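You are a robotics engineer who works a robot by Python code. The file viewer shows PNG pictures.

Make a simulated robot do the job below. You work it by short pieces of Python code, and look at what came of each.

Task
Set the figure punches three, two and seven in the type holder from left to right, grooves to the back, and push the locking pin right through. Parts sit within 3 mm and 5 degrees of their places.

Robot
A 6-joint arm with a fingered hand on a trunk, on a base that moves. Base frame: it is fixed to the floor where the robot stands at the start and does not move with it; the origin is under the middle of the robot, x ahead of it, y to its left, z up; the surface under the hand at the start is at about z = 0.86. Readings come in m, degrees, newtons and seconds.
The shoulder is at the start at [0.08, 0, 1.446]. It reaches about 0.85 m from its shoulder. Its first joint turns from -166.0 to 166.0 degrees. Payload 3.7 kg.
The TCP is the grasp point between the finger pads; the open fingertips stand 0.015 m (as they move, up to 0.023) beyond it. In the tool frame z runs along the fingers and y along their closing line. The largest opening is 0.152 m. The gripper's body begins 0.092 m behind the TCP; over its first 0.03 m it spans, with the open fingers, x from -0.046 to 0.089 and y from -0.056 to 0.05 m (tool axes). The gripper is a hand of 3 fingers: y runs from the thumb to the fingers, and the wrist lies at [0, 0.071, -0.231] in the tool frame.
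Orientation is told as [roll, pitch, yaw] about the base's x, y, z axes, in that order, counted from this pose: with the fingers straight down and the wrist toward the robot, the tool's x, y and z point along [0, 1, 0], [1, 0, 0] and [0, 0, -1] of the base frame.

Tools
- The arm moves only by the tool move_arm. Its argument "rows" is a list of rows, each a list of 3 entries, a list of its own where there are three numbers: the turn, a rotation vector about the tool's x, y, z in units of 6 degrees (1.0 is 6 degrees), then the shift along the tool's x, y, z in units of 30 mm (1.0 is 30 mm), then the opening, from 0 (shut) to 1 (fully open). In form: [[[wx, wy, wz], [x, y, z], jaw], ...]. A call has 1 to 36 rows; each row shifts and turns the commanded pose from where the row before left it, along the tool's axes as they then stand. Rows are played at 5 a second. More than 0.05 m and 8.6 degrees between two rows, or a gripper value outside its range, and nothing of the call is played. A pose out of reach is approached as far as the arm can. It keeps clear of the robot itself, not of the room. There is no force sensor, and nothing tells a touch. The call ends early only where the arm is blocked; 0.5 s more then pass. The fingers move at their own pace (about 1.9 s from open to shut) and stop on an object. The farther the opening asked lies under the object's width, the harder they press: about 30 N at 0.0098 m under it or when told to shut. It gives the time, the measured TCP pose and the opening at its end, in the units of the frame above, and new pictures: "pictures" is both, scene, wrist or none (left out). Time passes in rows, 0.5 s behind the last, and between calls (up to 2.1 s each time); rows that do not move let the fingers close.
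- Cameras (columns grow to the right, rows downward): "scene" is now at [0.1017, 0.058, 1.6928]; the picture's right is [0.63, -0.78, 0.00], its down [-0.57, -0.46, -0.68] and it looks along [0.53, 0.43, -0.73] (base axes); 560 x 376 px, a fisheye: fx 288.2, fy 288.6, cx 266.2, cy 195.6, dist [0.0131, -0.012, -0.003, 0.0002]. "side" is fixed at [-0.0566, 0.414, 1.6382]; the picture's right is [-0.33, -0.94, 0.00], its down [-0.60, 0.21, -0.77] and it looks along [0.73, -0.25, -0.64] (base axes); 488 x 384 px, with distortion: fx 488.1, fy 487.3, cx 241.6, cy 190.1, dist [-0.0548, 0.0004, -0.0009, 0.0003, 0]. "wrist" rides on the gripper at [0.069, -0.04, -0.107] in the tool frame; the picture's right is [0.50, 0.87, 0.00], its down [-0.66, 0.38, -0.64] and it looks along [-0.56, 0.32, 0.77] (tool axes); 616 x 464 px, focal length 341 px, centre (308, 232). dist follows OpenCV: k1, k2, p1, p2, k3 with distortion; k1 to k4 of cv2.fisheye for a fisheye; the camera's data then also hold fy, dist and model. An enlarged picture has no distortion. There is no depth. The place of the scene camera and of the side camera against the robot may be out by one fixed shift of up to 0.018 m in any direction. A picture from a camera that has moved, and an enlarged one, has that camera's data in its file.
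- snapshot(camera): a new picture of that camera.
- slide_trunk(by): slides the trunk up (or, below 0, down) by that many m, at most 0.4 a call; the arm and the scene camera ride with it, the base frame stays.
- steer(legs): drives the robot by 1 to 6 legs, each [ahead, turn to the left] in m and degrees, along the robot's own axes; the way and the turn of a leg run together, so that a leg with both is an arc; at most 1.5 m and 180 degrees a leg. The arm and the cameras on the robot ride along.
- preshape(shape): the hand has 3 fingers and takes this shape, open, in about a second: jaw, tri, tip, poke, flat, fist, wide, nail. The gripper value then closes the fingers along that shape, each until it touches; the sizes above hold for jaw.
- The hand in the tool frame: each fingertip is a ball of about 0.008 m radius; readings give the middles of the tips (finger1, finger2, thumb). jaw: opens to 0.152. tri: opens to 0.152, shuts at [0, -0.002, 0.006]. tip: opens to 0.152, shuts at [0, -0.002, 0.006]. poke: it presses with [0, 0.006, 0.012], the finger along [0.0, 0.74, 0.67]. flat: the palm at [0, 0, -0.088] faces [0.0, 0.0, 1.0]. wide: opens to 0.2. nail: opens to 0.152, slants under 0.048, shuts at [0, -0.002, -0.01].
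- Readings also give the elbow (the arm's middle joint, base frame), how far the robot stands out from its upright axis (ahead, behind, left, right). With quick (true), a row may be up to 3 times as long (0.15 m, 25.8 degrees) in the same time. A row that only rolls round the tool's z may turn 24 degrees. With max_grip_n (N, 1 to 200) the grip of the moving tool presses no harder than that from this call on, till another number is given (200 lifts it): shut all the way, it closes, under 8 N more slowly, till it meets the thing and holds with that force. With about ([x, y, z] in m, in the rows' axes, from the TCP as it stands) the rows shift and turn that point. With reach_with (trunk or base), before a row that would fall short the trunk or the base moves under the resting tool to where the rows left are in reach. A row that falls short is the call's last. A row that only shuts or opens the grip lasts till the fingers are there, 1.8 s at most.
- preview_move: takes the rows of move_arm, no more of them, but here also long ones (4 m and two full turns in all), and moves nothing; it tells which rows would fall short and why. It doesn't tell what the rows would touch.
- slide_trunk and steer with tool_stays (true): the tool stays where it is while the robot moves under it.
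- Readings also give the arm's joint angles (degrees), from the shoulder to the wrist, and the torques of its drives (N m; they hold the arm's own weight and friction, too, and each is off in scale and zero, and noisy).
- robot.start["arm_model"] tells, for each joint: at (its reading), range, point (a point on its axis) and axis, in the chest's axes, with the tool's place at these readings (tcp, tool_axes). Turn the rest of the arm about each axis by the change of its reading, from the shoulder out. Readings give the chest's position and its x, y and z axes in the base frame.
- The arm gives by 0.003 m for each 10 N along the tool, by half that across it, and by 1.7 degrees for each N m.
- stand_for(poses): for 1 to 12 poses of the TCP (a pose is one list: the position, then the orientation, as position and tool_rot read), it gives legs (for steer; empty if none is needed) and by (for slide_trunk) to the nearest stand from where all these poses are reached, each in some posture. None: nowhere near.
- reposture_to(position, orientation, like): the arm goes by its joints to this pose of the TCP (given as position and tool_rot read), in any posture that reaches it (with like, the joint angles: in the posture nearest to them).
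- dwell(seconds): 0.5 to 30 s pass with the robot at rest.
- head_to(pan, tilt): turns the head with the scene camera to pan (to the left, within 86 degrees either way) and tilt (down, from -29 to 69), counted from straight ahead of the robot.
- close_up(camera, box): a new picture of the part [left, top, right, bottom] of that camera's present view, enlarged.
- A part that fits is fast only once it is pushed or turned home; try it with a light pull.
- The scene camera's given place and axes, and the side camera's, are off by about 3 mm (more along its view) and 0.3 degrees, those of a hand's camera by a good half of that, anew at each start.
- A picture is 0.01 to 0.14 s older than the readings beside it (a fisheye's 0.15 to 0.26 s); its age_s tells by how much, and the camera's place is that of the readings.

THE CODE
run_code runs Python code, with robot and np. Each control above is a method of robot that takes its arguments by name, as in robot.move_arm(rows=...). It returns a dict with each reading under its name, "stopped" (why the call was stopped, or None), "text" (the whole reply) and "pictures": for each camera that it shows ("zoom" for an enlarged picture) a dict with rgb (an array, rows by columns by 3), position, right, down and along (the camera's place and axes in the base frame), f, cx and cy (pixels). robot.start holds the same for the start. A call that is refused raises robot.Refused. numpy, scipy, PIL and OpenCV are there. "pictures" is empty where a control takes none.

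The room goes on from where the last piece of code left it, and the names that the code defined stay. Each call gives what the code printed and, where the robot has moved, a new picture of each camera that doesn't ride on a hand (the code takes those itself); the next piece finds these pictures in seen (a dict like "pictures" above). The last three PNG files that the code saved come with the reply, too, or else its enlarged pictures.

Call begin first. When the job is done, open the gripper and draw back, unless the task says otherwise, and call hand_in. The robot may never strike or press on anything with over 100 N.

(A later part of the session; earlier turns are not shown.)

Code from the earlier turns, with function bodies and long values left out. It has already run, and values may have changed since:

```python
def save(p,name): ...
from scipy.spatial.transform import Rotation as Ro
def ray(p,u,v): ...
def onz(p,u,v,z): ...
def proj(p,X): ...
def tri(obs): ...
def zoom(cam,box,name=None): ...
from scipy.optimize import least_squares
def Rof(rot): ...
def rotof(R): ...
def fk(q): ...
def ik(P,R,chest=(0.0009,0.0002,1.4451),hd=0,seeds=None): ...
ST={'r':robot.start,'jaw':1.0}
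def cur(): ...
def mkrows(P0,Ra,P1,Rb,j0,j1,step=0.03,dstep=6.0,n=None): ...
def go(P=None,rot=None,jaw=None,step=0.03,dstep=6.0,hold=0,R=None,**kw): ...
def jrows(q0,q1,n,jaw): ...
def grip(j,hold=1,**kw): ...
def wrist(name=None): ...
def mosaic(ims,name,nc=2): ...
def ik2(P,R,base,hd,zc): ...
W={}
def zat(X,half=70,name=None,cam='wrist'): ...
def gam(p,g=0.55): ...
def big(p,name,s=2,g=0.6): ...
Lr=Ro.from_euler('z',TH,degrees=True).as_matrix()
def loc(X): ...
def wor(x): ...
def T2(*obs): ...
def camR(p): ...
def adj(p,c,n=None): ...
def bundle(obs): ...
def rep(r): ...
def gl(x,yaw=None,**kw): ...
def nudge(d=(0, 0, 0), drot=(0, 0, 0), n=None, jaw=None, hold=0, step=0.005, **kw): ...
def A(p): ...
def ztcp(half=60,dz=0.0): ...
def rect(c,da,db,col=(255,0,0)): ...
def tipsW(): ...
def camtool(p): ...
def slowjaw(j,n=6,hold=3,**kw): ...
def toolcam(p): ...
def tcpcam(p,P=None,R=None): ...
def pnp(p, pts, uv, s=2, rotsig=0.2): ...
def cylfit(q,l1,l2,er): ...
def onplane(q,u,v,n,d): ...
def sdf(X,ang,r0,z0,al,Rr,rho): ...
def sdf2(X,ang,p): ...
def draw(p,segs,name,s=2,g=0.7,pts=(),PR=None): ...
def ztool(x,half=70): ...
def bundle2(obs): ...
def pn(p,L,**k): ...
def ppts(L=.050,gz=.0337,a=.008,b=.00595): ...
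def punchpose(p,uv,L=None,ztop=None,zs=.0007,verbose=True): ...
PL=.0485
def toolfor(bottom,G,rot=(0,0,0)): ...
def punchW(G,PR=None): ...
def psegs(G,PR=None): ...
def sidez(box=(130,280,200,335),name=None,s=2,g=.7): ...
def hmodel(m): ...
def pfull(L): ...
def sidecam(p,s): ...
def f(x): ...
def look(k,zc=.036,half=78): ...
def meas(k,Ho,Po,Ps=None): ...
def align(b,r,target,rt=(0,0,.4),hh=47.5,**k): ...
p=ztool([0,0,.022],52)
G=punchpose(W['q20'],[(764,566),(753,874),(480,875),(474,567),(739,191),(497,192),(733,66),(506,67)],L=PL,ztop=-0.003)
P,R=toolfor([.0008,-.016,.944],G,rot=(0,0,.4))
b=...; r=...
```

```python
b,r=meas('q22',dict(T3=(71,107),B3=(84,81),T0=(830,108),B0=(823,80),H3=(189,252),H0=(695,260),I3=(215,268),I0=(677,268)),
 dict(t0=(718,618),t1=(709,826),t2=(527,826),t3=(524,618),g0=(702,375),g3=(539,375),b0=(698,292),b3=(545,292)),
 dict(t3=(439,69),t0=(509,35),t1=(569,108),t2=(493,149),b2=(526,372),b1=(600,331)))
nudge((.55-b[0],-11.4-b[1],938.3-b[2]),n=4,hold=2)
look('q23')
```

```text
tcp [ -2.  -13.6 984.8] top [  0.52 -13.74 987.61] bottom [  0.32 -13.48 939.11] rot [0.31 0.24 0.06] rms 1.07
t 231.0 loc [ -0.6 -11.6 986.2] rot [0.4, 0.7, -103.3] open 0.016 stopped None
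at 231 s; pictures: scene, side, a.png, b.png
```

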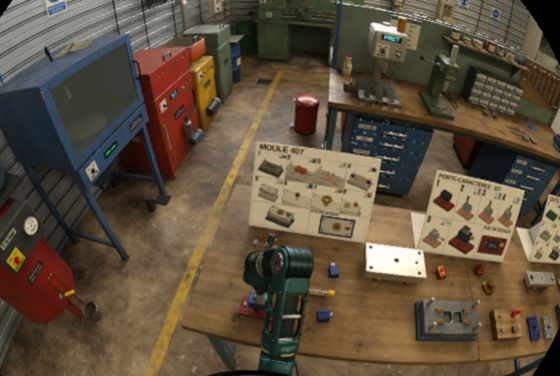

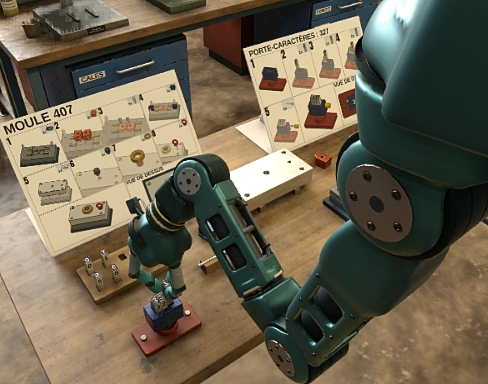

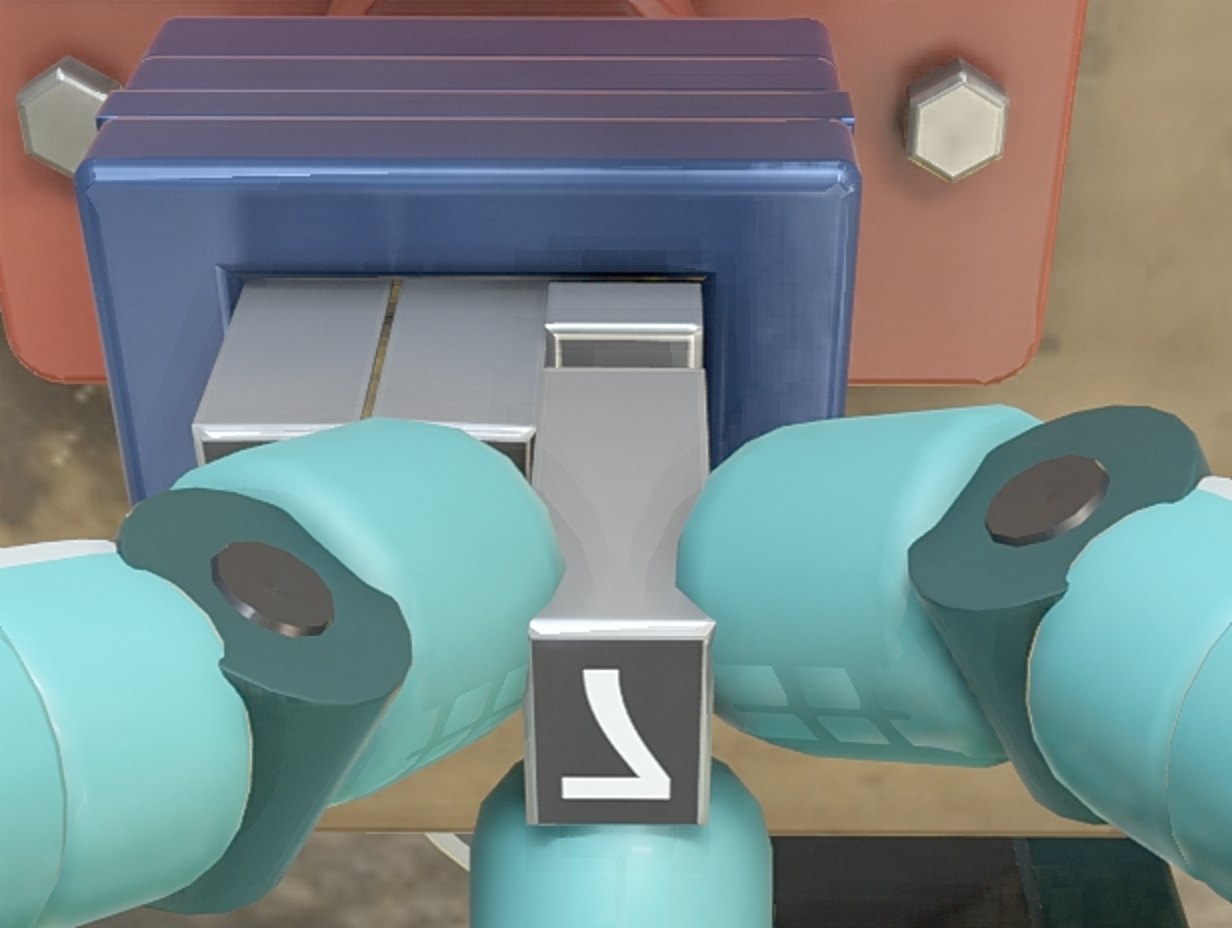

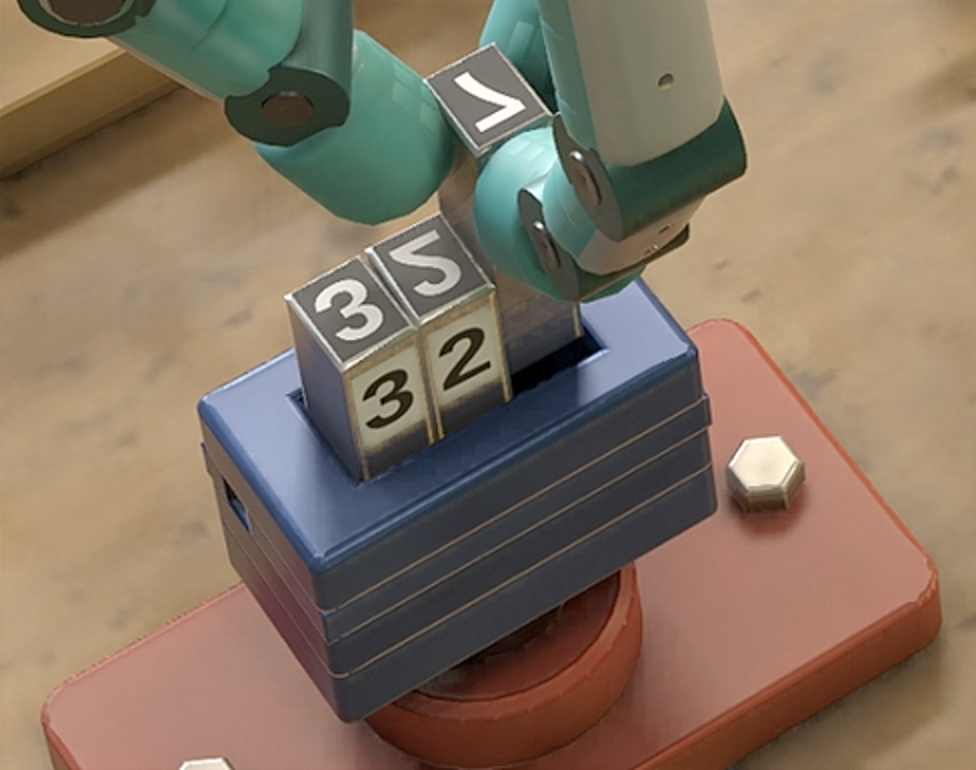

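```python
b,r=meas('q23',dict(T3=(96,119),B3=(109,92),T0=(855,120),B0=(849,92),H3=(215,265),H0=(720,272),I3=(241,280),I0=(703,280)),
 dict(t0=(717,619),t1=(708,824),t2=(526,824),t3=(524,619),g0=(706,368),g3=(542,367),b0=(701,282),b3=(549,282)),
 dict(t3=(423,77),t0=(493,43),t1=(554,116),t2=(477,157),b1=(582,336)))
align(b,r,[.5,-11.4,b[2]-.3],rt=(.3,0,.3),hh=45.5,n=3,hold=1)
nudge((0,0,-3.5),step=.0008,hold=2)
look('q24')
```

```text
tcp [ -1.3 -11.5 984.3] top [  1.16 -11.61 986.79] bottom [  1.88 -11.61 938.29] rot [ 0.   -0.84 -0.13] rms 1.06
move [-0.71 -0.03 -0.3 ] [0.3  0.84 0.43]
t 232.3 loc [ -1.5 -11.4 985.3] rot [-0.5, 0.8, -102.8] open 0.0162 stopped None
t 234.2 loc [  0.3 -12.  981.4] rot [-0.2, 0.8, -102.8] open 0.0161 stopped None
at 234 s; pictures: scene, side, a.png, b.png
```

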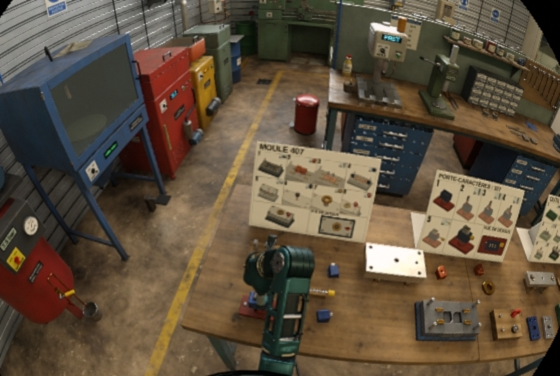

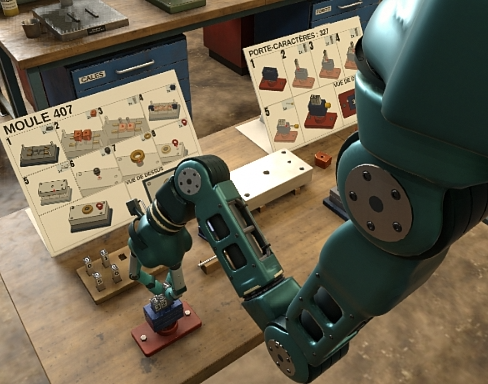

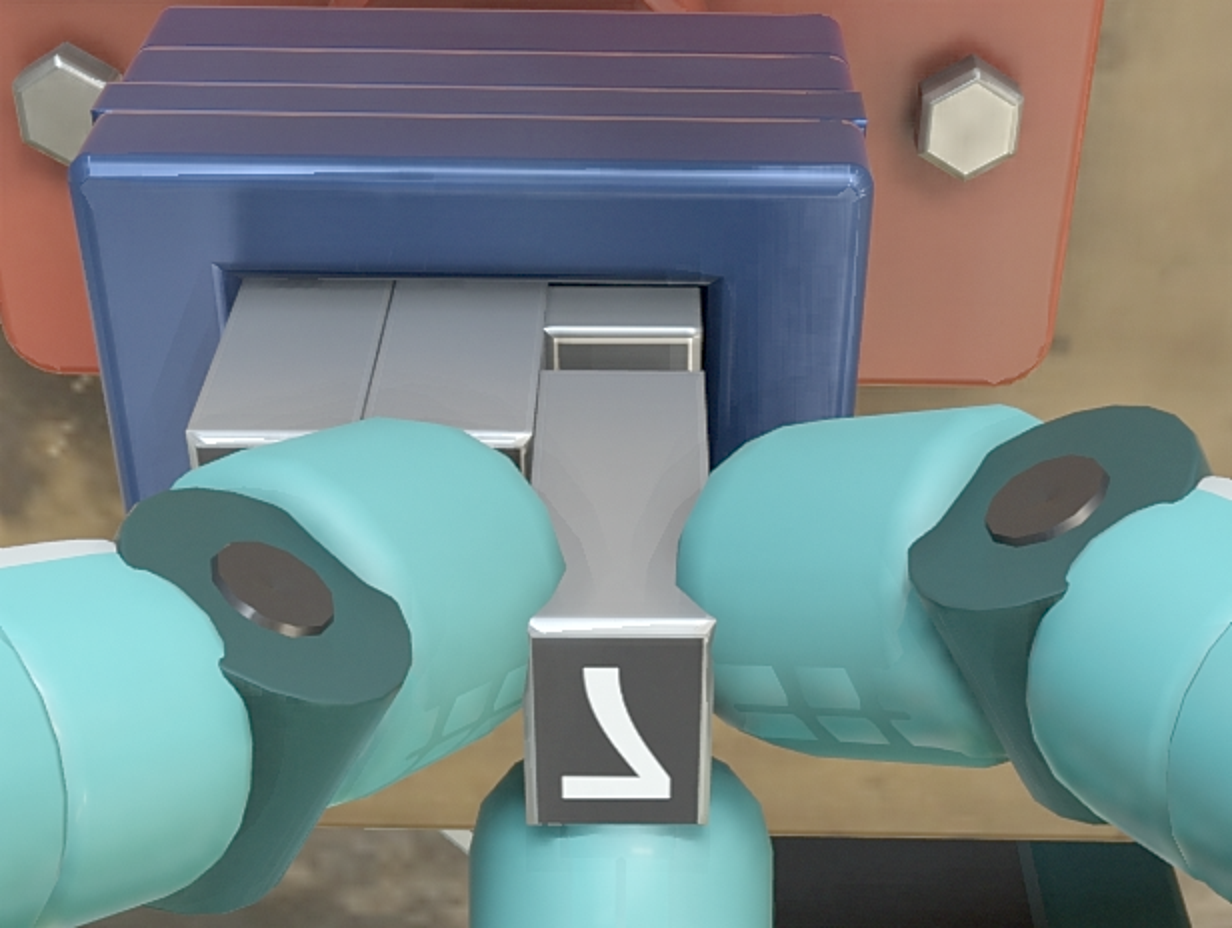

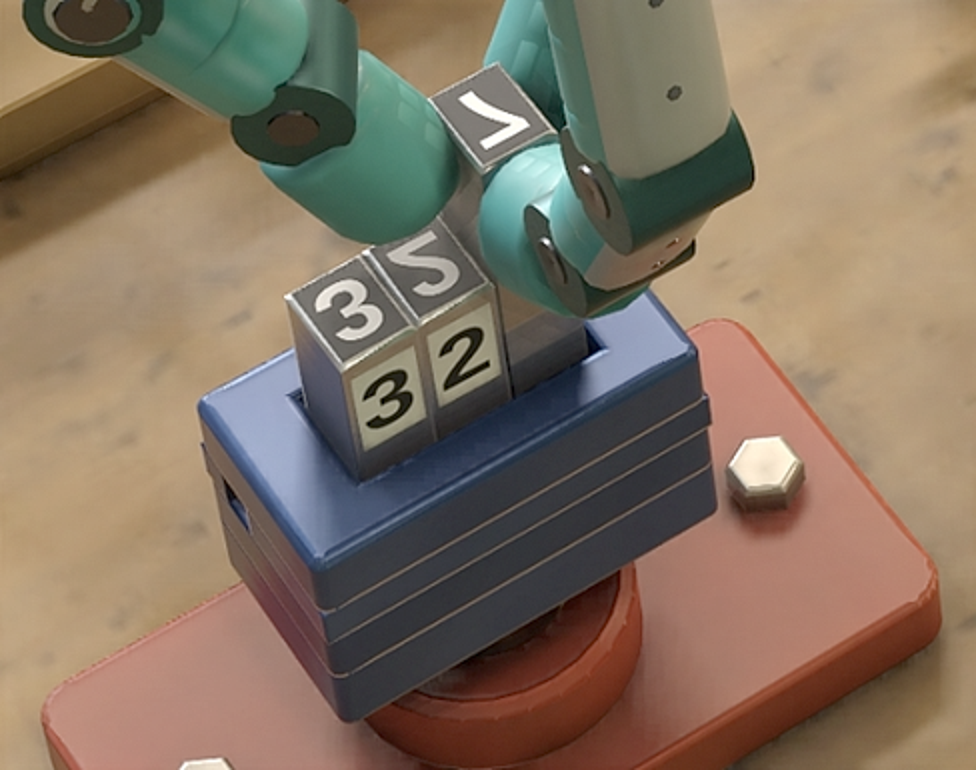

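```python
nudge((0,0,-4.5),step=.001,hold=2)
p=ztool([0,0,.036],78);draw(p,[],'c.png',s=1)
slowjaw(0.10,n=2,hold=1); slowjaw(0.17,n=14,hold=3)
slowjaw(0.2,n=3,hold=1)
look('q25')
```

```text
t 236.1 loc [ -1.2 -11.1 976.9] rot [-0.4, 0.7, -102.8] open 0.0158 stopped None
t 237.2 loc [ -1.1 -11.1 977. ] rot [-0.4, 0.7, -102.8] open 0.0146 stopped None
tips r [14.7 12.5 15.2] z [5.9 5.3 5.3]
t 240.8 loc [ -1.1 -11.2 976.9] rot [-0.3, 0.8, -102.8] open 0.0264 stopped None
tips r [21.1 20.  20.6] z [6.1 6.7 5.8]
t 241.8 loc [ -1.1 -11.2 976.9] rot [-0.3, 0.8, -102.8] open 0.0317 stopped None
tips r [22.9 23.4 23.6] z [6.  6.3 6. ]
at 242 s; pictures: scene, side, c.png, a.png, b.png
```

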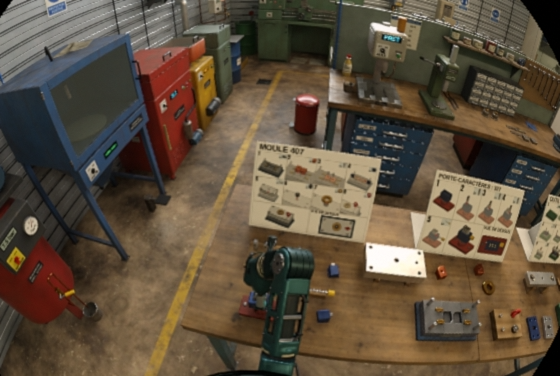

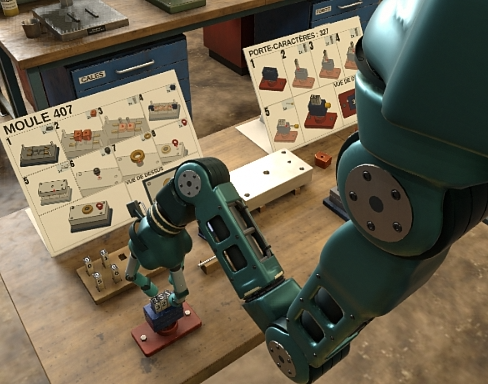

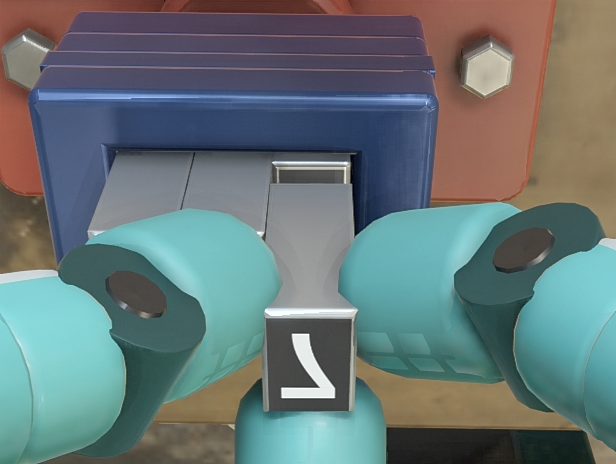

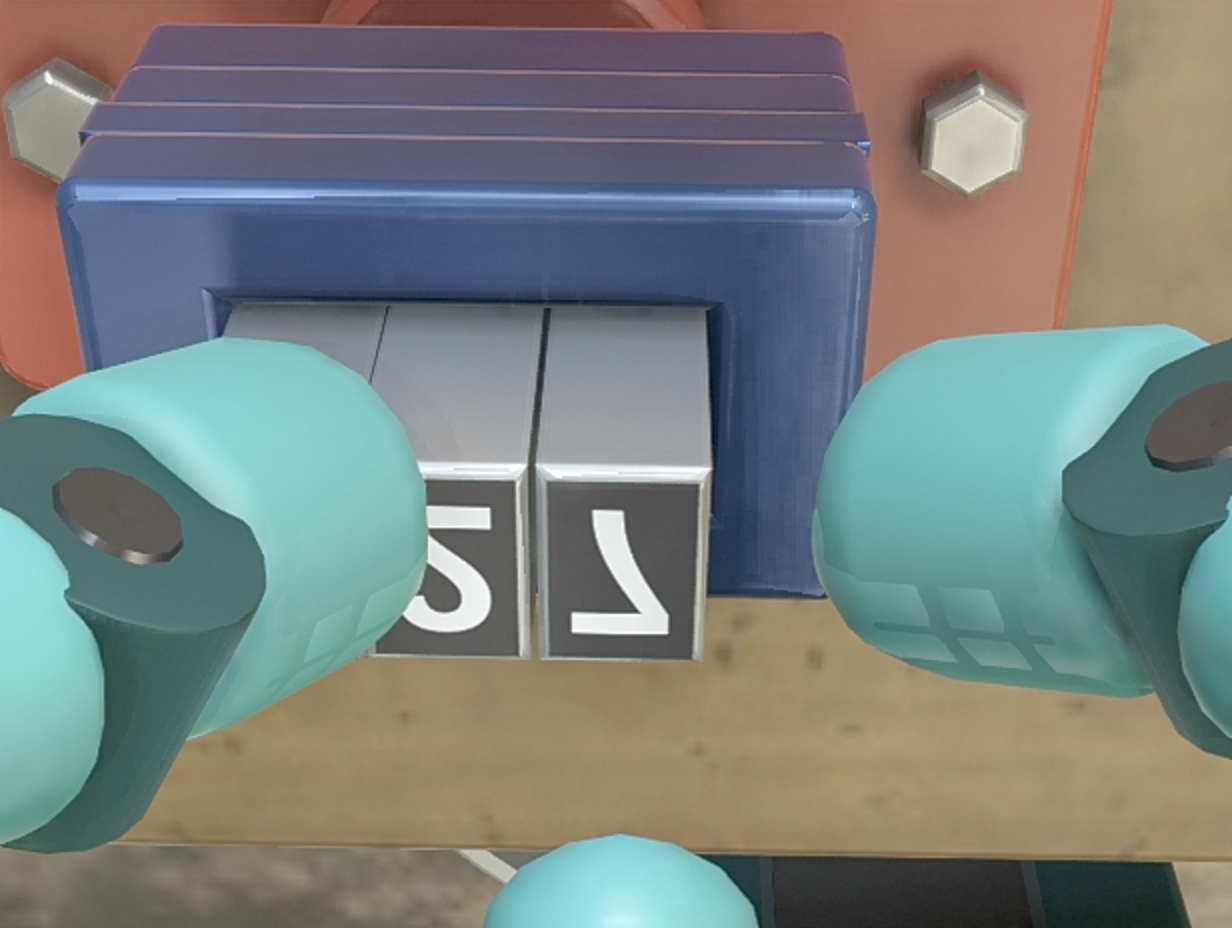

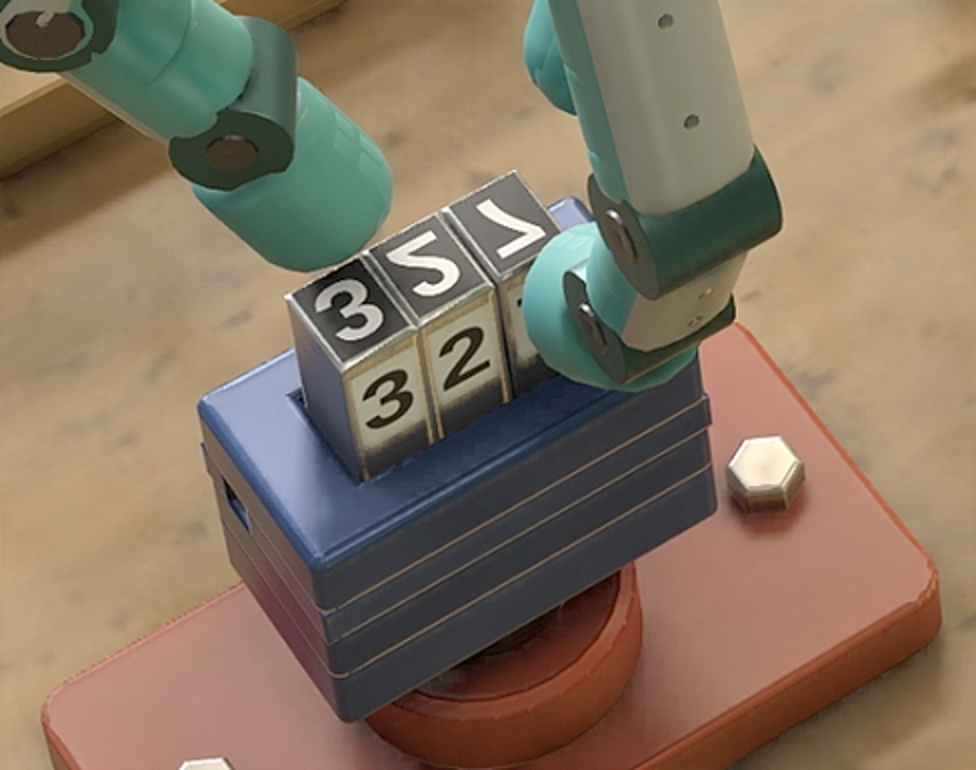

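```python
nudge((0,0,25),jaw=.3,step=.006)
PSI=226.7
gl([.0088,-.075,.985],jaw=.75,step=.02)
gl([.0088,-.10,.945],step=.01,hold=2)
wrist('c.png')
W['e1']=zat(wor([.003,-.02,.93]),62);W['e1']['PR']=cur();draw(W['e1'],[],'a.png',g=.55)
gl([.04,-.15,.97],step=.02,jaw=.6)
gl([.081,-.185,.94],step=.01,hold=2)
W['p3']=zat(wor([.081,-.17,.885]),90);W['p3']['PR']=cur();draw(W['p3'],[],'b.png',g=.8)
```

```text
t 243.2 loc [  -1.4  -13.4 1002.1] rot [-0.3, 0.8, -102.8] open 0.0465 stopped None
t 244.8 loc [ 10.2 -75.2 985.1] rot [-0.5, -0.1, -133.5] open 0.1118 stopped None
t 246.3 loc [  8.7 -98.7 944.3] rot [0.2, -0.2, -133.2] open 0.1118 stopped None
t 247.6 loc [  39.6 -150.6  969.5] rot [0.1, -0.2, -133.1] open 0.0894 stopped None
t 249.5 loc [  80.5 -182.8  940.9] rot [0.1, 0.2, -133.2] open 0.091 stopped None
at 250 s; pictures: scene, side, c.png, a.png, b.png
```

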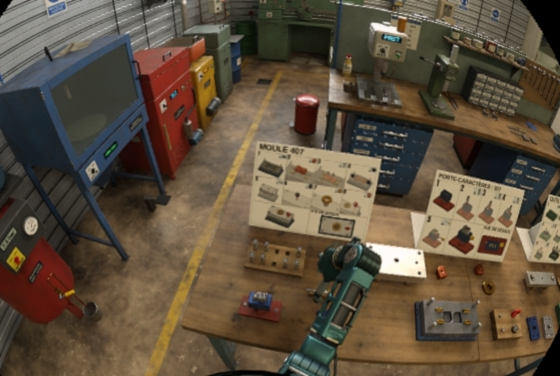

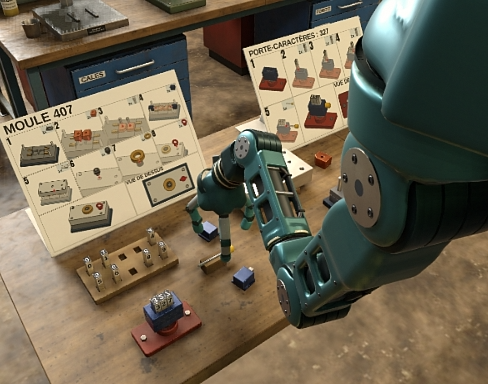

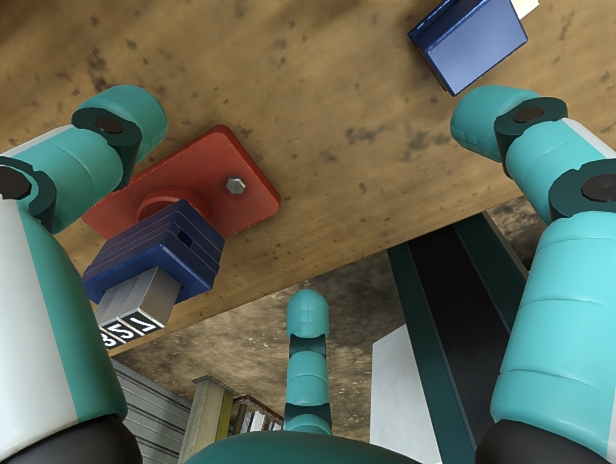

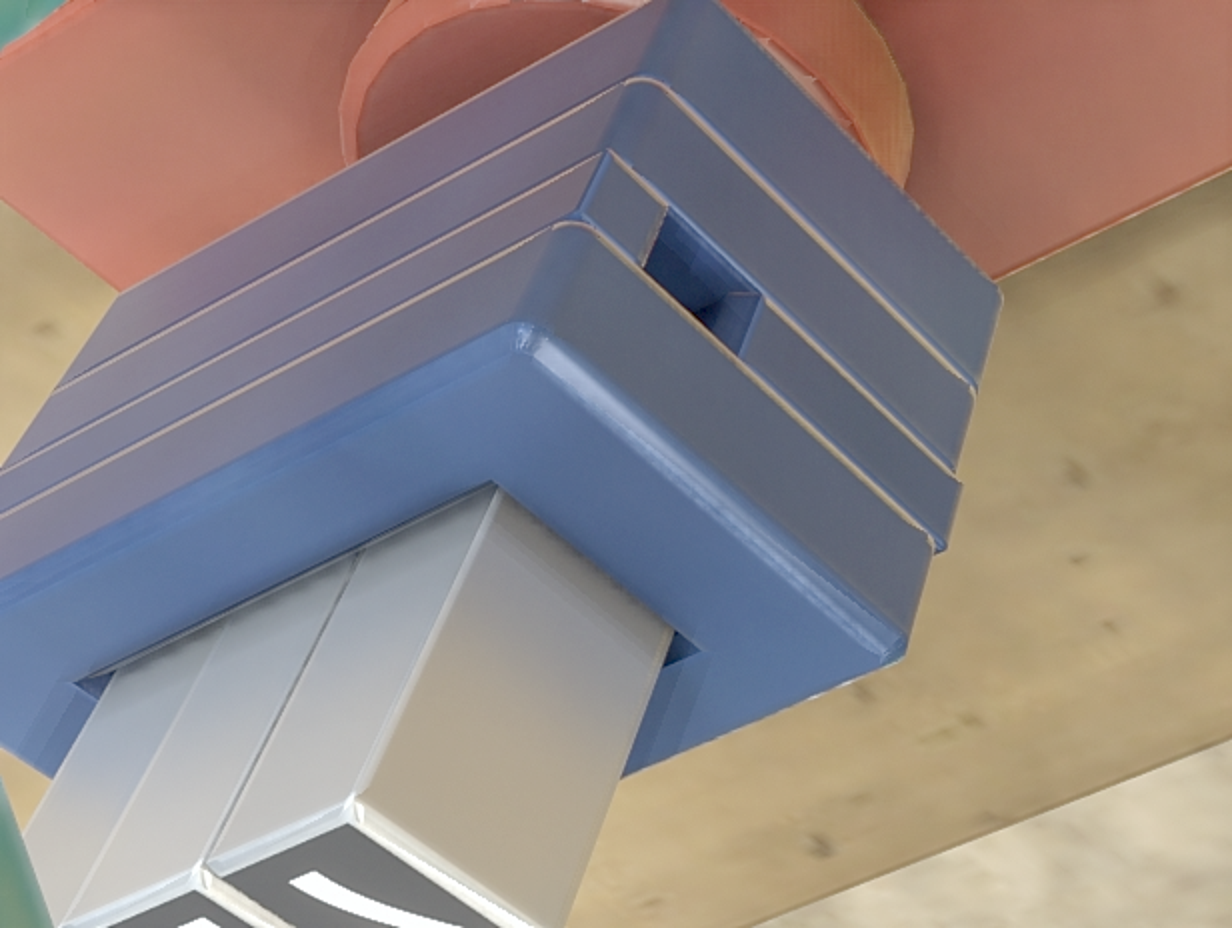

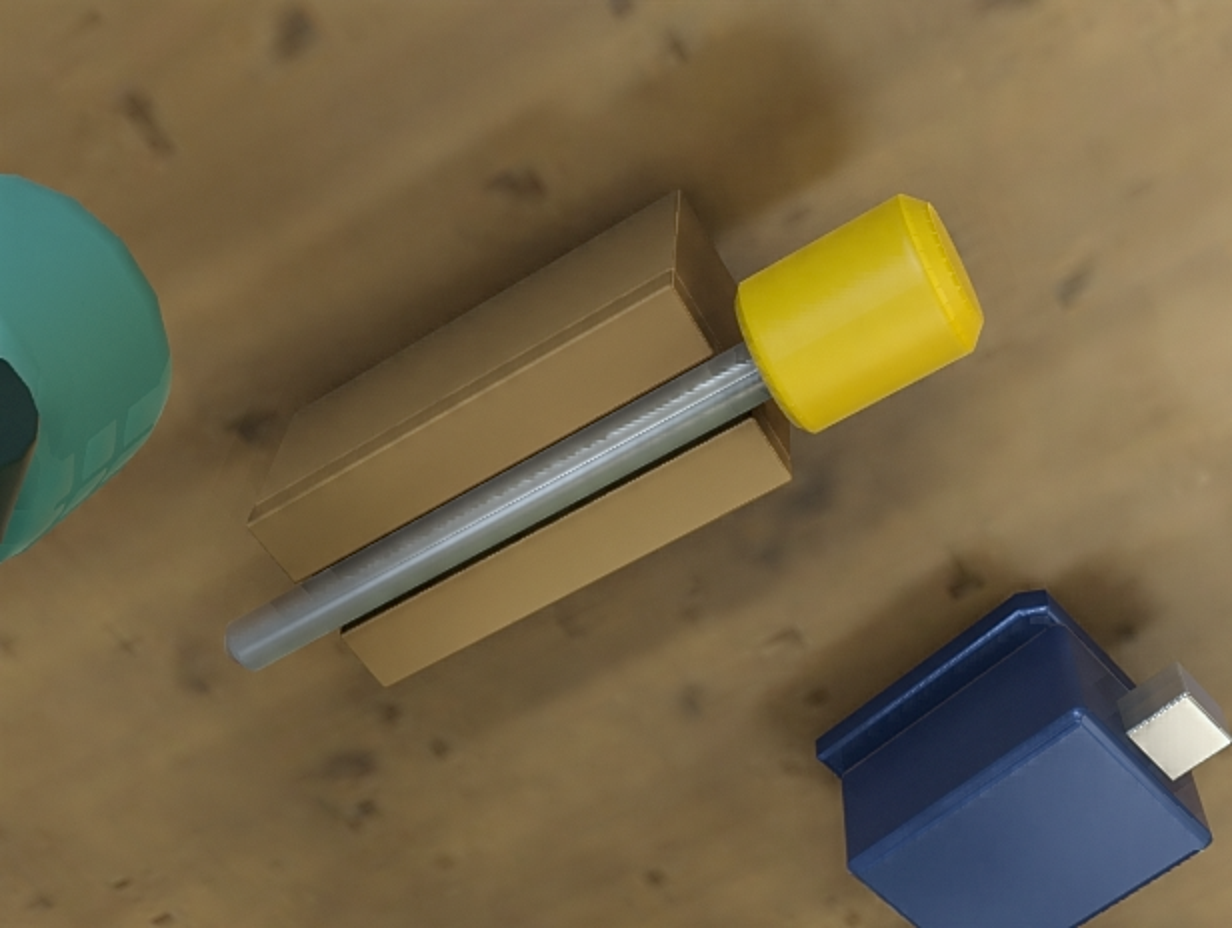

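```python
def rayline(q,u,v,X0,D):
    o,d=ray(q,u/2,v/2);n=np.cross(d,D);nn=np.linalg.norm(n);dist=abs((X0-o)@n)/nn
    s=np.cross(X0-o,d)@n/nn**2   # axial coordinate of the closest point
    return dist,s
SIL={'p3':[('s','tip',233,620),('s',None,740,343),('s','tip',258,669),('s',None,772,398),('k','in',741,283),('k','out',899,194),('k','in',817,433),('k','out',974,350)],
'p2':[('s',None,489,305),('s','tip',851,722),('s',None,530,270),('s','tip',887,692),('k','out',314,187),('k','in',441,323),('k','out',432,78),('k','in',551,222)],
'p1':[('s',None,642,130),('s','tip',574,743),('s',None,703,130),('s','tip',622,745),('k',None,605,0),('k','in',594,103),('k',None,776,0),('k','in',761,108)]}
BO={'p3':dict(t0=(672,284),t1=(791,478),t3=(248,522),t2=(387,686),b0=(680,190),b3=(299,408)),'p1':dict(t0=(551,165),t1=(788,166),t3=(508,666),t2=(710,666),b1=(749,121),b0=(528,121)),'p2':dict(t0=(446,375),t1=(613,246),t3=(744,699),t2=(901,600),b1=(634,165),b2=(897,497))}
def bmodel(x):
    a0,bc,zt,yaw,ha,hb,zb=x;Rz=Ro.from_euler('z',yaw).as_matrix();D={}
    for i,(sa,sb) in enumerate([(1,-1),(-1,-1),(-1,1),(1,1)]):
        D['t%d'%i]=Rz@[sa*ha,sb*hb,0]+[a0,bc,zt];D['b%d'%i]=Rz@[sa*ha,sb*hb,0]+[a0,bc,zb]
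    return D
def f(x):
    D=bmodel(x[:7]);za,rs,rk=x[7:10];ax=dict(zip(['tip','in','out'],x[10:13]));n=x[13:].reshape(3,6);e=[]
    X0=wor([x[0],x[1],za]);Dd=Lr@Ro.from_euler('z',x[3]).as_matrix()[:,1]
    for i,k in enumerate(SIL):
        P,R=W[k]['PR'];q=tcpcam(W[k],P+n[i,:3],Ro.from_rotvec(n[i,3:]).as_matrix()@R)
        e+=list((proj(q,wor([D[a] for a in BO[k]]))-np.array(list(BO[k].values()))/2).ravel())
        for c,end,u,v in SIL[k]:
            dist,s=rayline(q,u,v,X0,Dd);e.append((dist-(rs if c=='s' else rk))/.00012)
            if end: e.append((s-ax[end])/.0004)
    return np.r_[e,(n[:,:3]/.0007).ravel(),(n[:,3:]/.002).ravel(),(x[6]-.860)/.001]
o=least_squares(f,np.r_[.081,-.158,.886,0,.012,.026,.86,.886,.003,.008,.036,-.031,-.048,np.zeros(18)],x_scale=1e-3,loss='soft_l1');x=o.x;BM=x[:7];BD=bmodel(BM);PM=x[7:13]
print('rms',np.sqrt(np.mean(o.fun**2)));print(dict(zip('a0,bc,zt,yaw,ha,hb,zb,za,rs,rk,tip,in,out'.split(','),(x[:13]*1000).round(2).tolist())));print((x[13:].reshape(3,6)[:,:3]@Lr*1000).round(1))
q=tcpcam(W['p3'],*W['p3']['PR'])
print('blue block top',[(loc(onz(q,u/2,v/2,.885))*1000).round() for u,v in [(1078,708),(849,865),(1212,842)]])
```

```text
rms 0.8705435388584688
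{'a0': 81.77, 'bc': -157.61, 'zt': 885.65, 'yaw': 6.96, 'ha': 11.87, 'hb': 25.96, 'zb': 860.1, 'za': 885.19, 'rs': 2.95, 'rk': 7.97, 'tip': 36.33, 'in': -31.1, 'out': -48.41}
[[-0.5 -0.1  0.5]
 [-0.3 -0.1 -0.1]
 [ 1.2  0.2 -0.4]]
blue block top [array([  29., -198.,  885.]), array([  21., -165.,  885.]), array([   3., -205.,  885.])]
at 250 s; pictures: none, as the robot has not moved
```

```python
gl([.0821,-.2030,.925],jaw=.175,step=.006,hold=6)
nudge((0,0,-16),step=.004,hold=3)
print(np.array(ST['r']['fingertips'])*1000)
p=ztool([-.015,-.009,.022],100);W['p4']=p
BS=[(wor(BD['t%d'%i]),wor(BD['t%d'%((i+1)%4)]),(255,0,0)) for i in range(4)]
draw(p,[],'a.png',g=.8)
sidez((190,222,266,282),'b.png')
```

```text
t 251.8 loc [  82.6 -205.   925.5] rot [0.1, 0.2, -133.2] open 0.0252 stopped None
t 253.3 loc [  82.8 -204.2  908.6] rot [0.1, 0.2, -133.2] open 0.0252 stopped None
[[ 18.7  11.6   5.6]
 [-17.3  11.3   5.8]
 [  0.2 -21.6   6.6]]
at 253 s; pictures: scene, side, a.png, b.png
```

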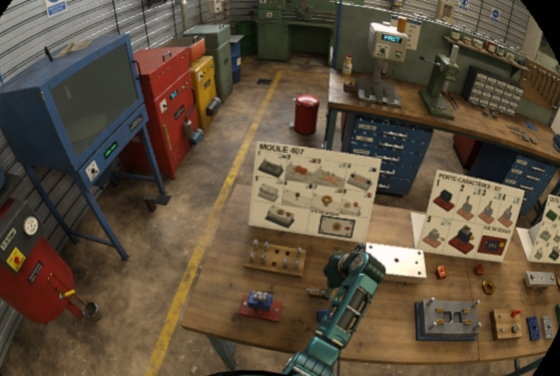

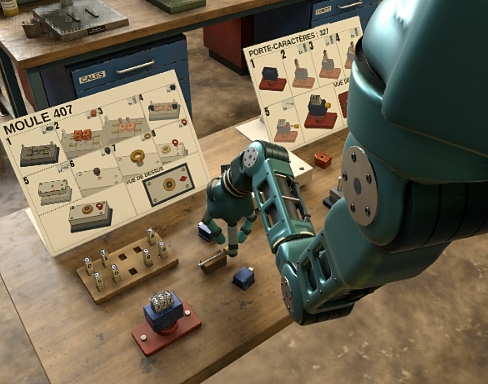

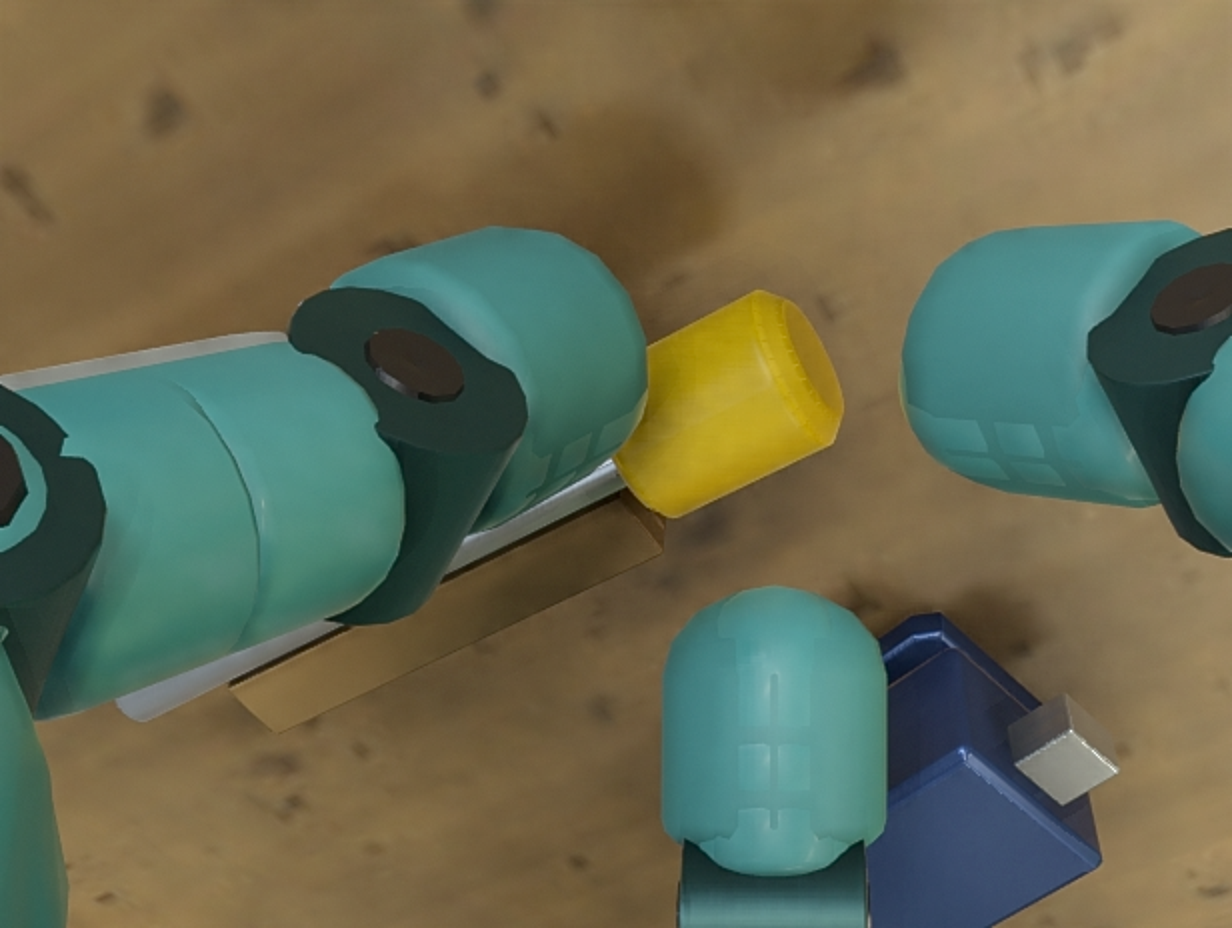

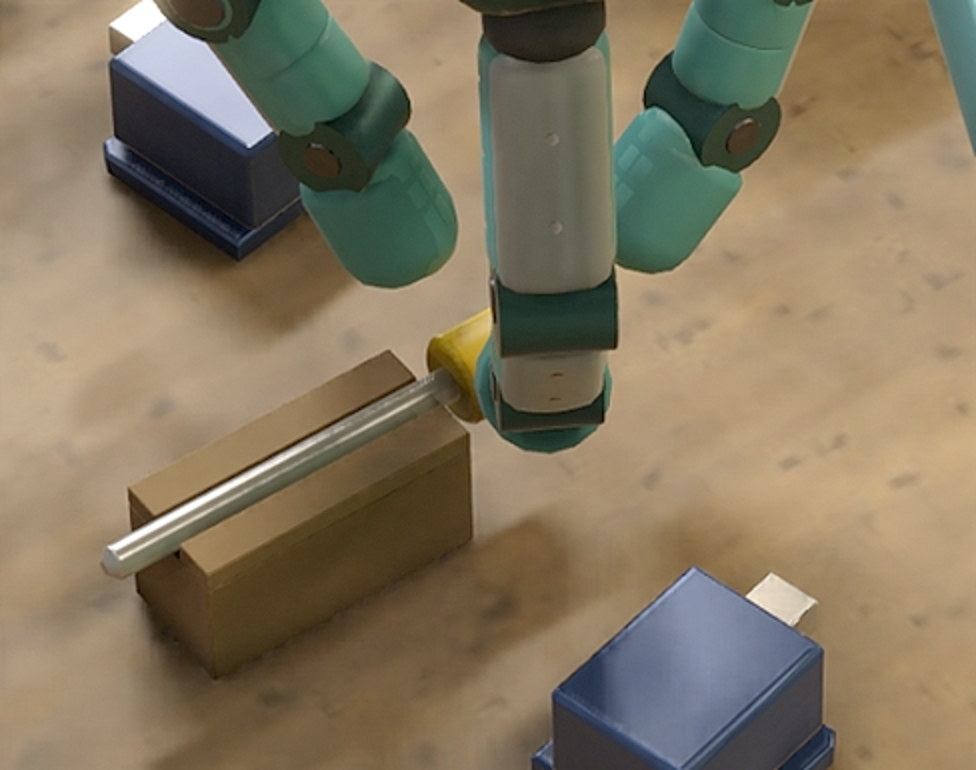

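```python
def pinpnp(k,B,S):
    P,R=W[k]['PR'];X0=wor([BM[0],BM[1],PM[0]]);Dd=Lr@Ro.from_euler('z',BM[3]).as_matrix()[:,1];ax=dict(zip(['tip','in','out'],PM[3:6]))
    def f(x):
        q=tcpcam(W[k],P+x[:3],Ro.from_rotvec(x[3:]).as_matrix()@R)
        e=list((proj(q,wor([BD[a] for a in B]))-np.array(list(B.values()))/2).ravel()) if B else []
        for c,end,u,v in S:
            dist,s=rayline(q,u,v,X0,Dd);e.append((dist-(PM[1] if c=='s' else PM[2]))/.00015)
            if end: e.append((s-ax[end])/.0004)
        return np.r_[e,x[:3]/.0008,x[3:]/.002]
    o=least_squares(f,np.zeros(6),x_scale=1e-3);print('tcp',(loc(P+o.x[:3])*1000).round(1),'rms',np.sqrt(np.mean(o.fun**2)).round(2));return loc(P+o.x[:3])*1000
t=pinpnp('p4',dict(t1=(663,553),t2=(276,732)),[('k','out',757,290),('k','out',833,443),('k','in',672,518),('s','tip',142,722)])
d=np.array([82.1,-203.0,889.5])-t;print(d)
nudge((d[0],d[1],-5),n=2); nudge((0,0,d[2]+5),step=.002,hold=2)
print(np.array(ST['r']['fingertips'])*1000)
p=ztool([-.015,-.009,.012],100);W['p5']=p
draw(p,[],'a.png',g=.8)
sidez((190,222,266,282),'b.png')
```

```text
tcp [  81.7 -203.5  908.3] rms 0.74
[  0.3717   0.5053 -18.8141]
t 254.0 loc [  83.5 -202.9  903.5] rot [0.1, 0.2, -133.2] open 0.0252 stopped None
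t 255.9 loc [  81.4 -203.   890.3] rot [0.1, 0.2, -133.2] open 0.0252 stopped None
[[ 18.7  11.6   5.6]
 [-17.3  11.3   5.8]
 [  0.2 -21.6   6.6]]
at 256 s; pictures: scene, side, a.png, b.png
```

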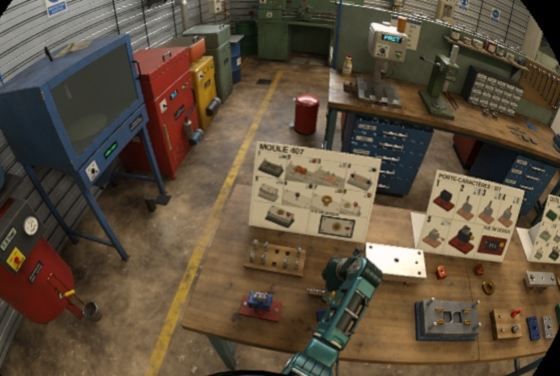

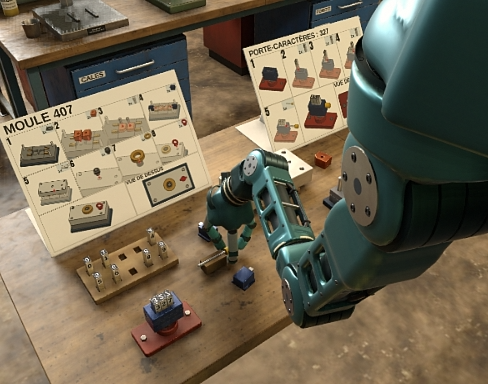

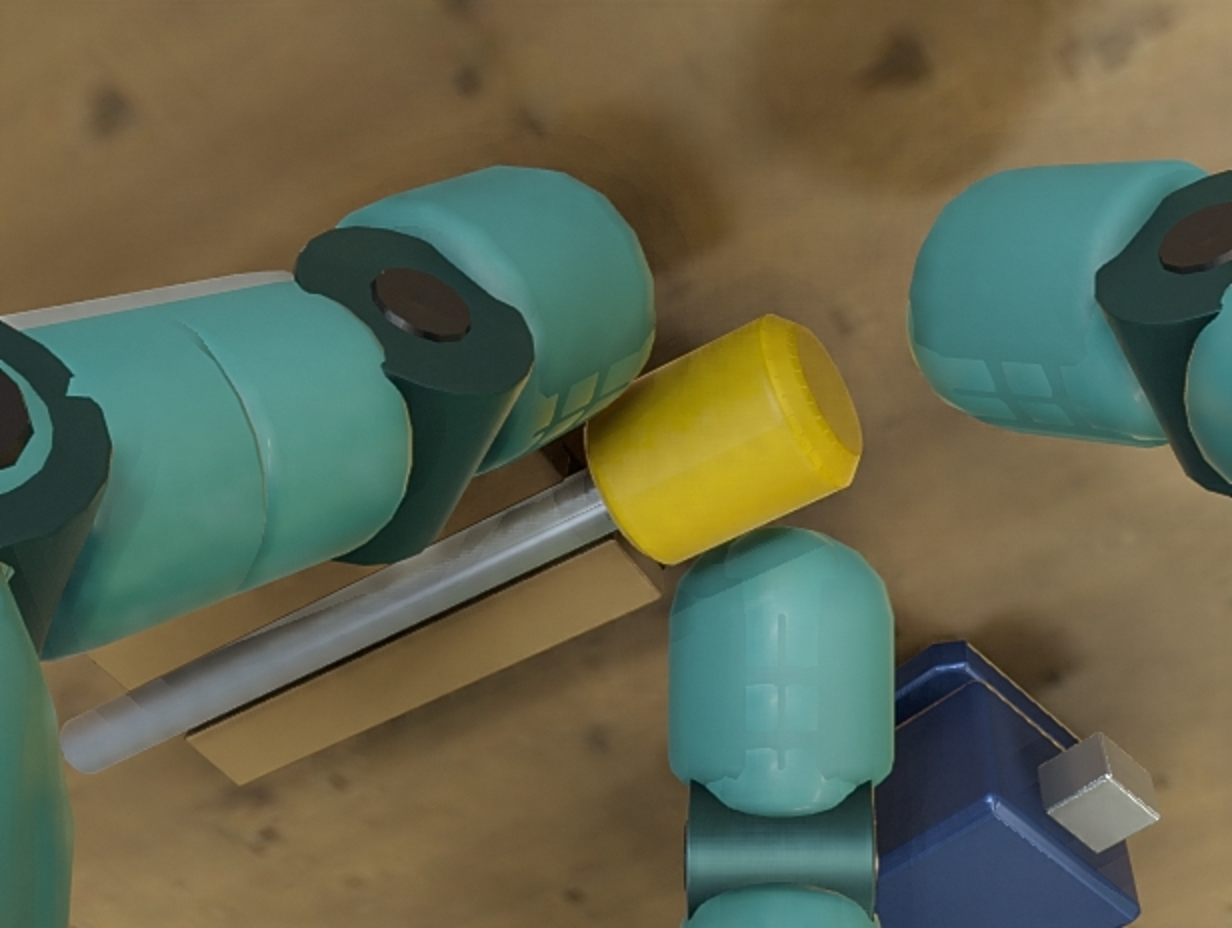

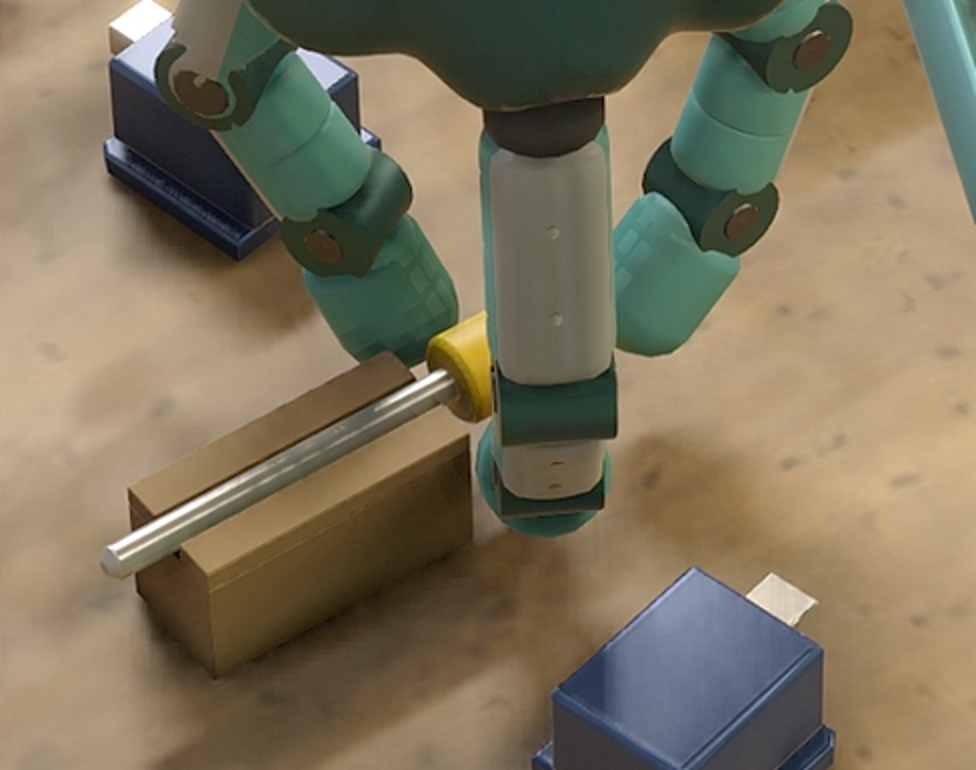

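```python
t=pinpnp('p5',dict(t1=(660,595),t2=(241,785)),[('k','out',770,314),('k','out',851,485),('k','in',667,565),('s','tip',92,774),('s','tip',65,723),('s',None,587,469),('s',None,617,529)])
if abs(t[2]-889.7)>1.0 or abs(t[0]-82.1)>.8: nudge((82.1-t[0],0,889.7-t[2]),n=2,hold=1)
slowjaw(0.0,n=14,hold=8,max_grip_n=12)
print(np.array(ST['r']['fingertips'])*1000)
p=ztool([-.015,-.009,.012],100);W['p6']=p
draw(p,[],'a.png',g=.8)
sidez((190,222,266,282),'b.png')
```

```text
tcp [  80.4 -202.4  889.9] rms 0.83
t 257.0 loc [  82.6 -202.8  891.5] rot [0.1, 0.2, -133.2] open 0.0252 stopped None
t 262.1 loc [  82.6 -202.6  891.5] rot [0.1, 0.2, -133.2] open 0.0198 stopped None
tips r [11.8 15.2 16.6] z [4.4 4.3 5.3]
[[ 10.2   6.    4.4]
 [-13.1   7.8   4.3]
 [ -0.3 -16.6   5.3]]
at 262 s; pictures: scene, side, a.png, b.png
```

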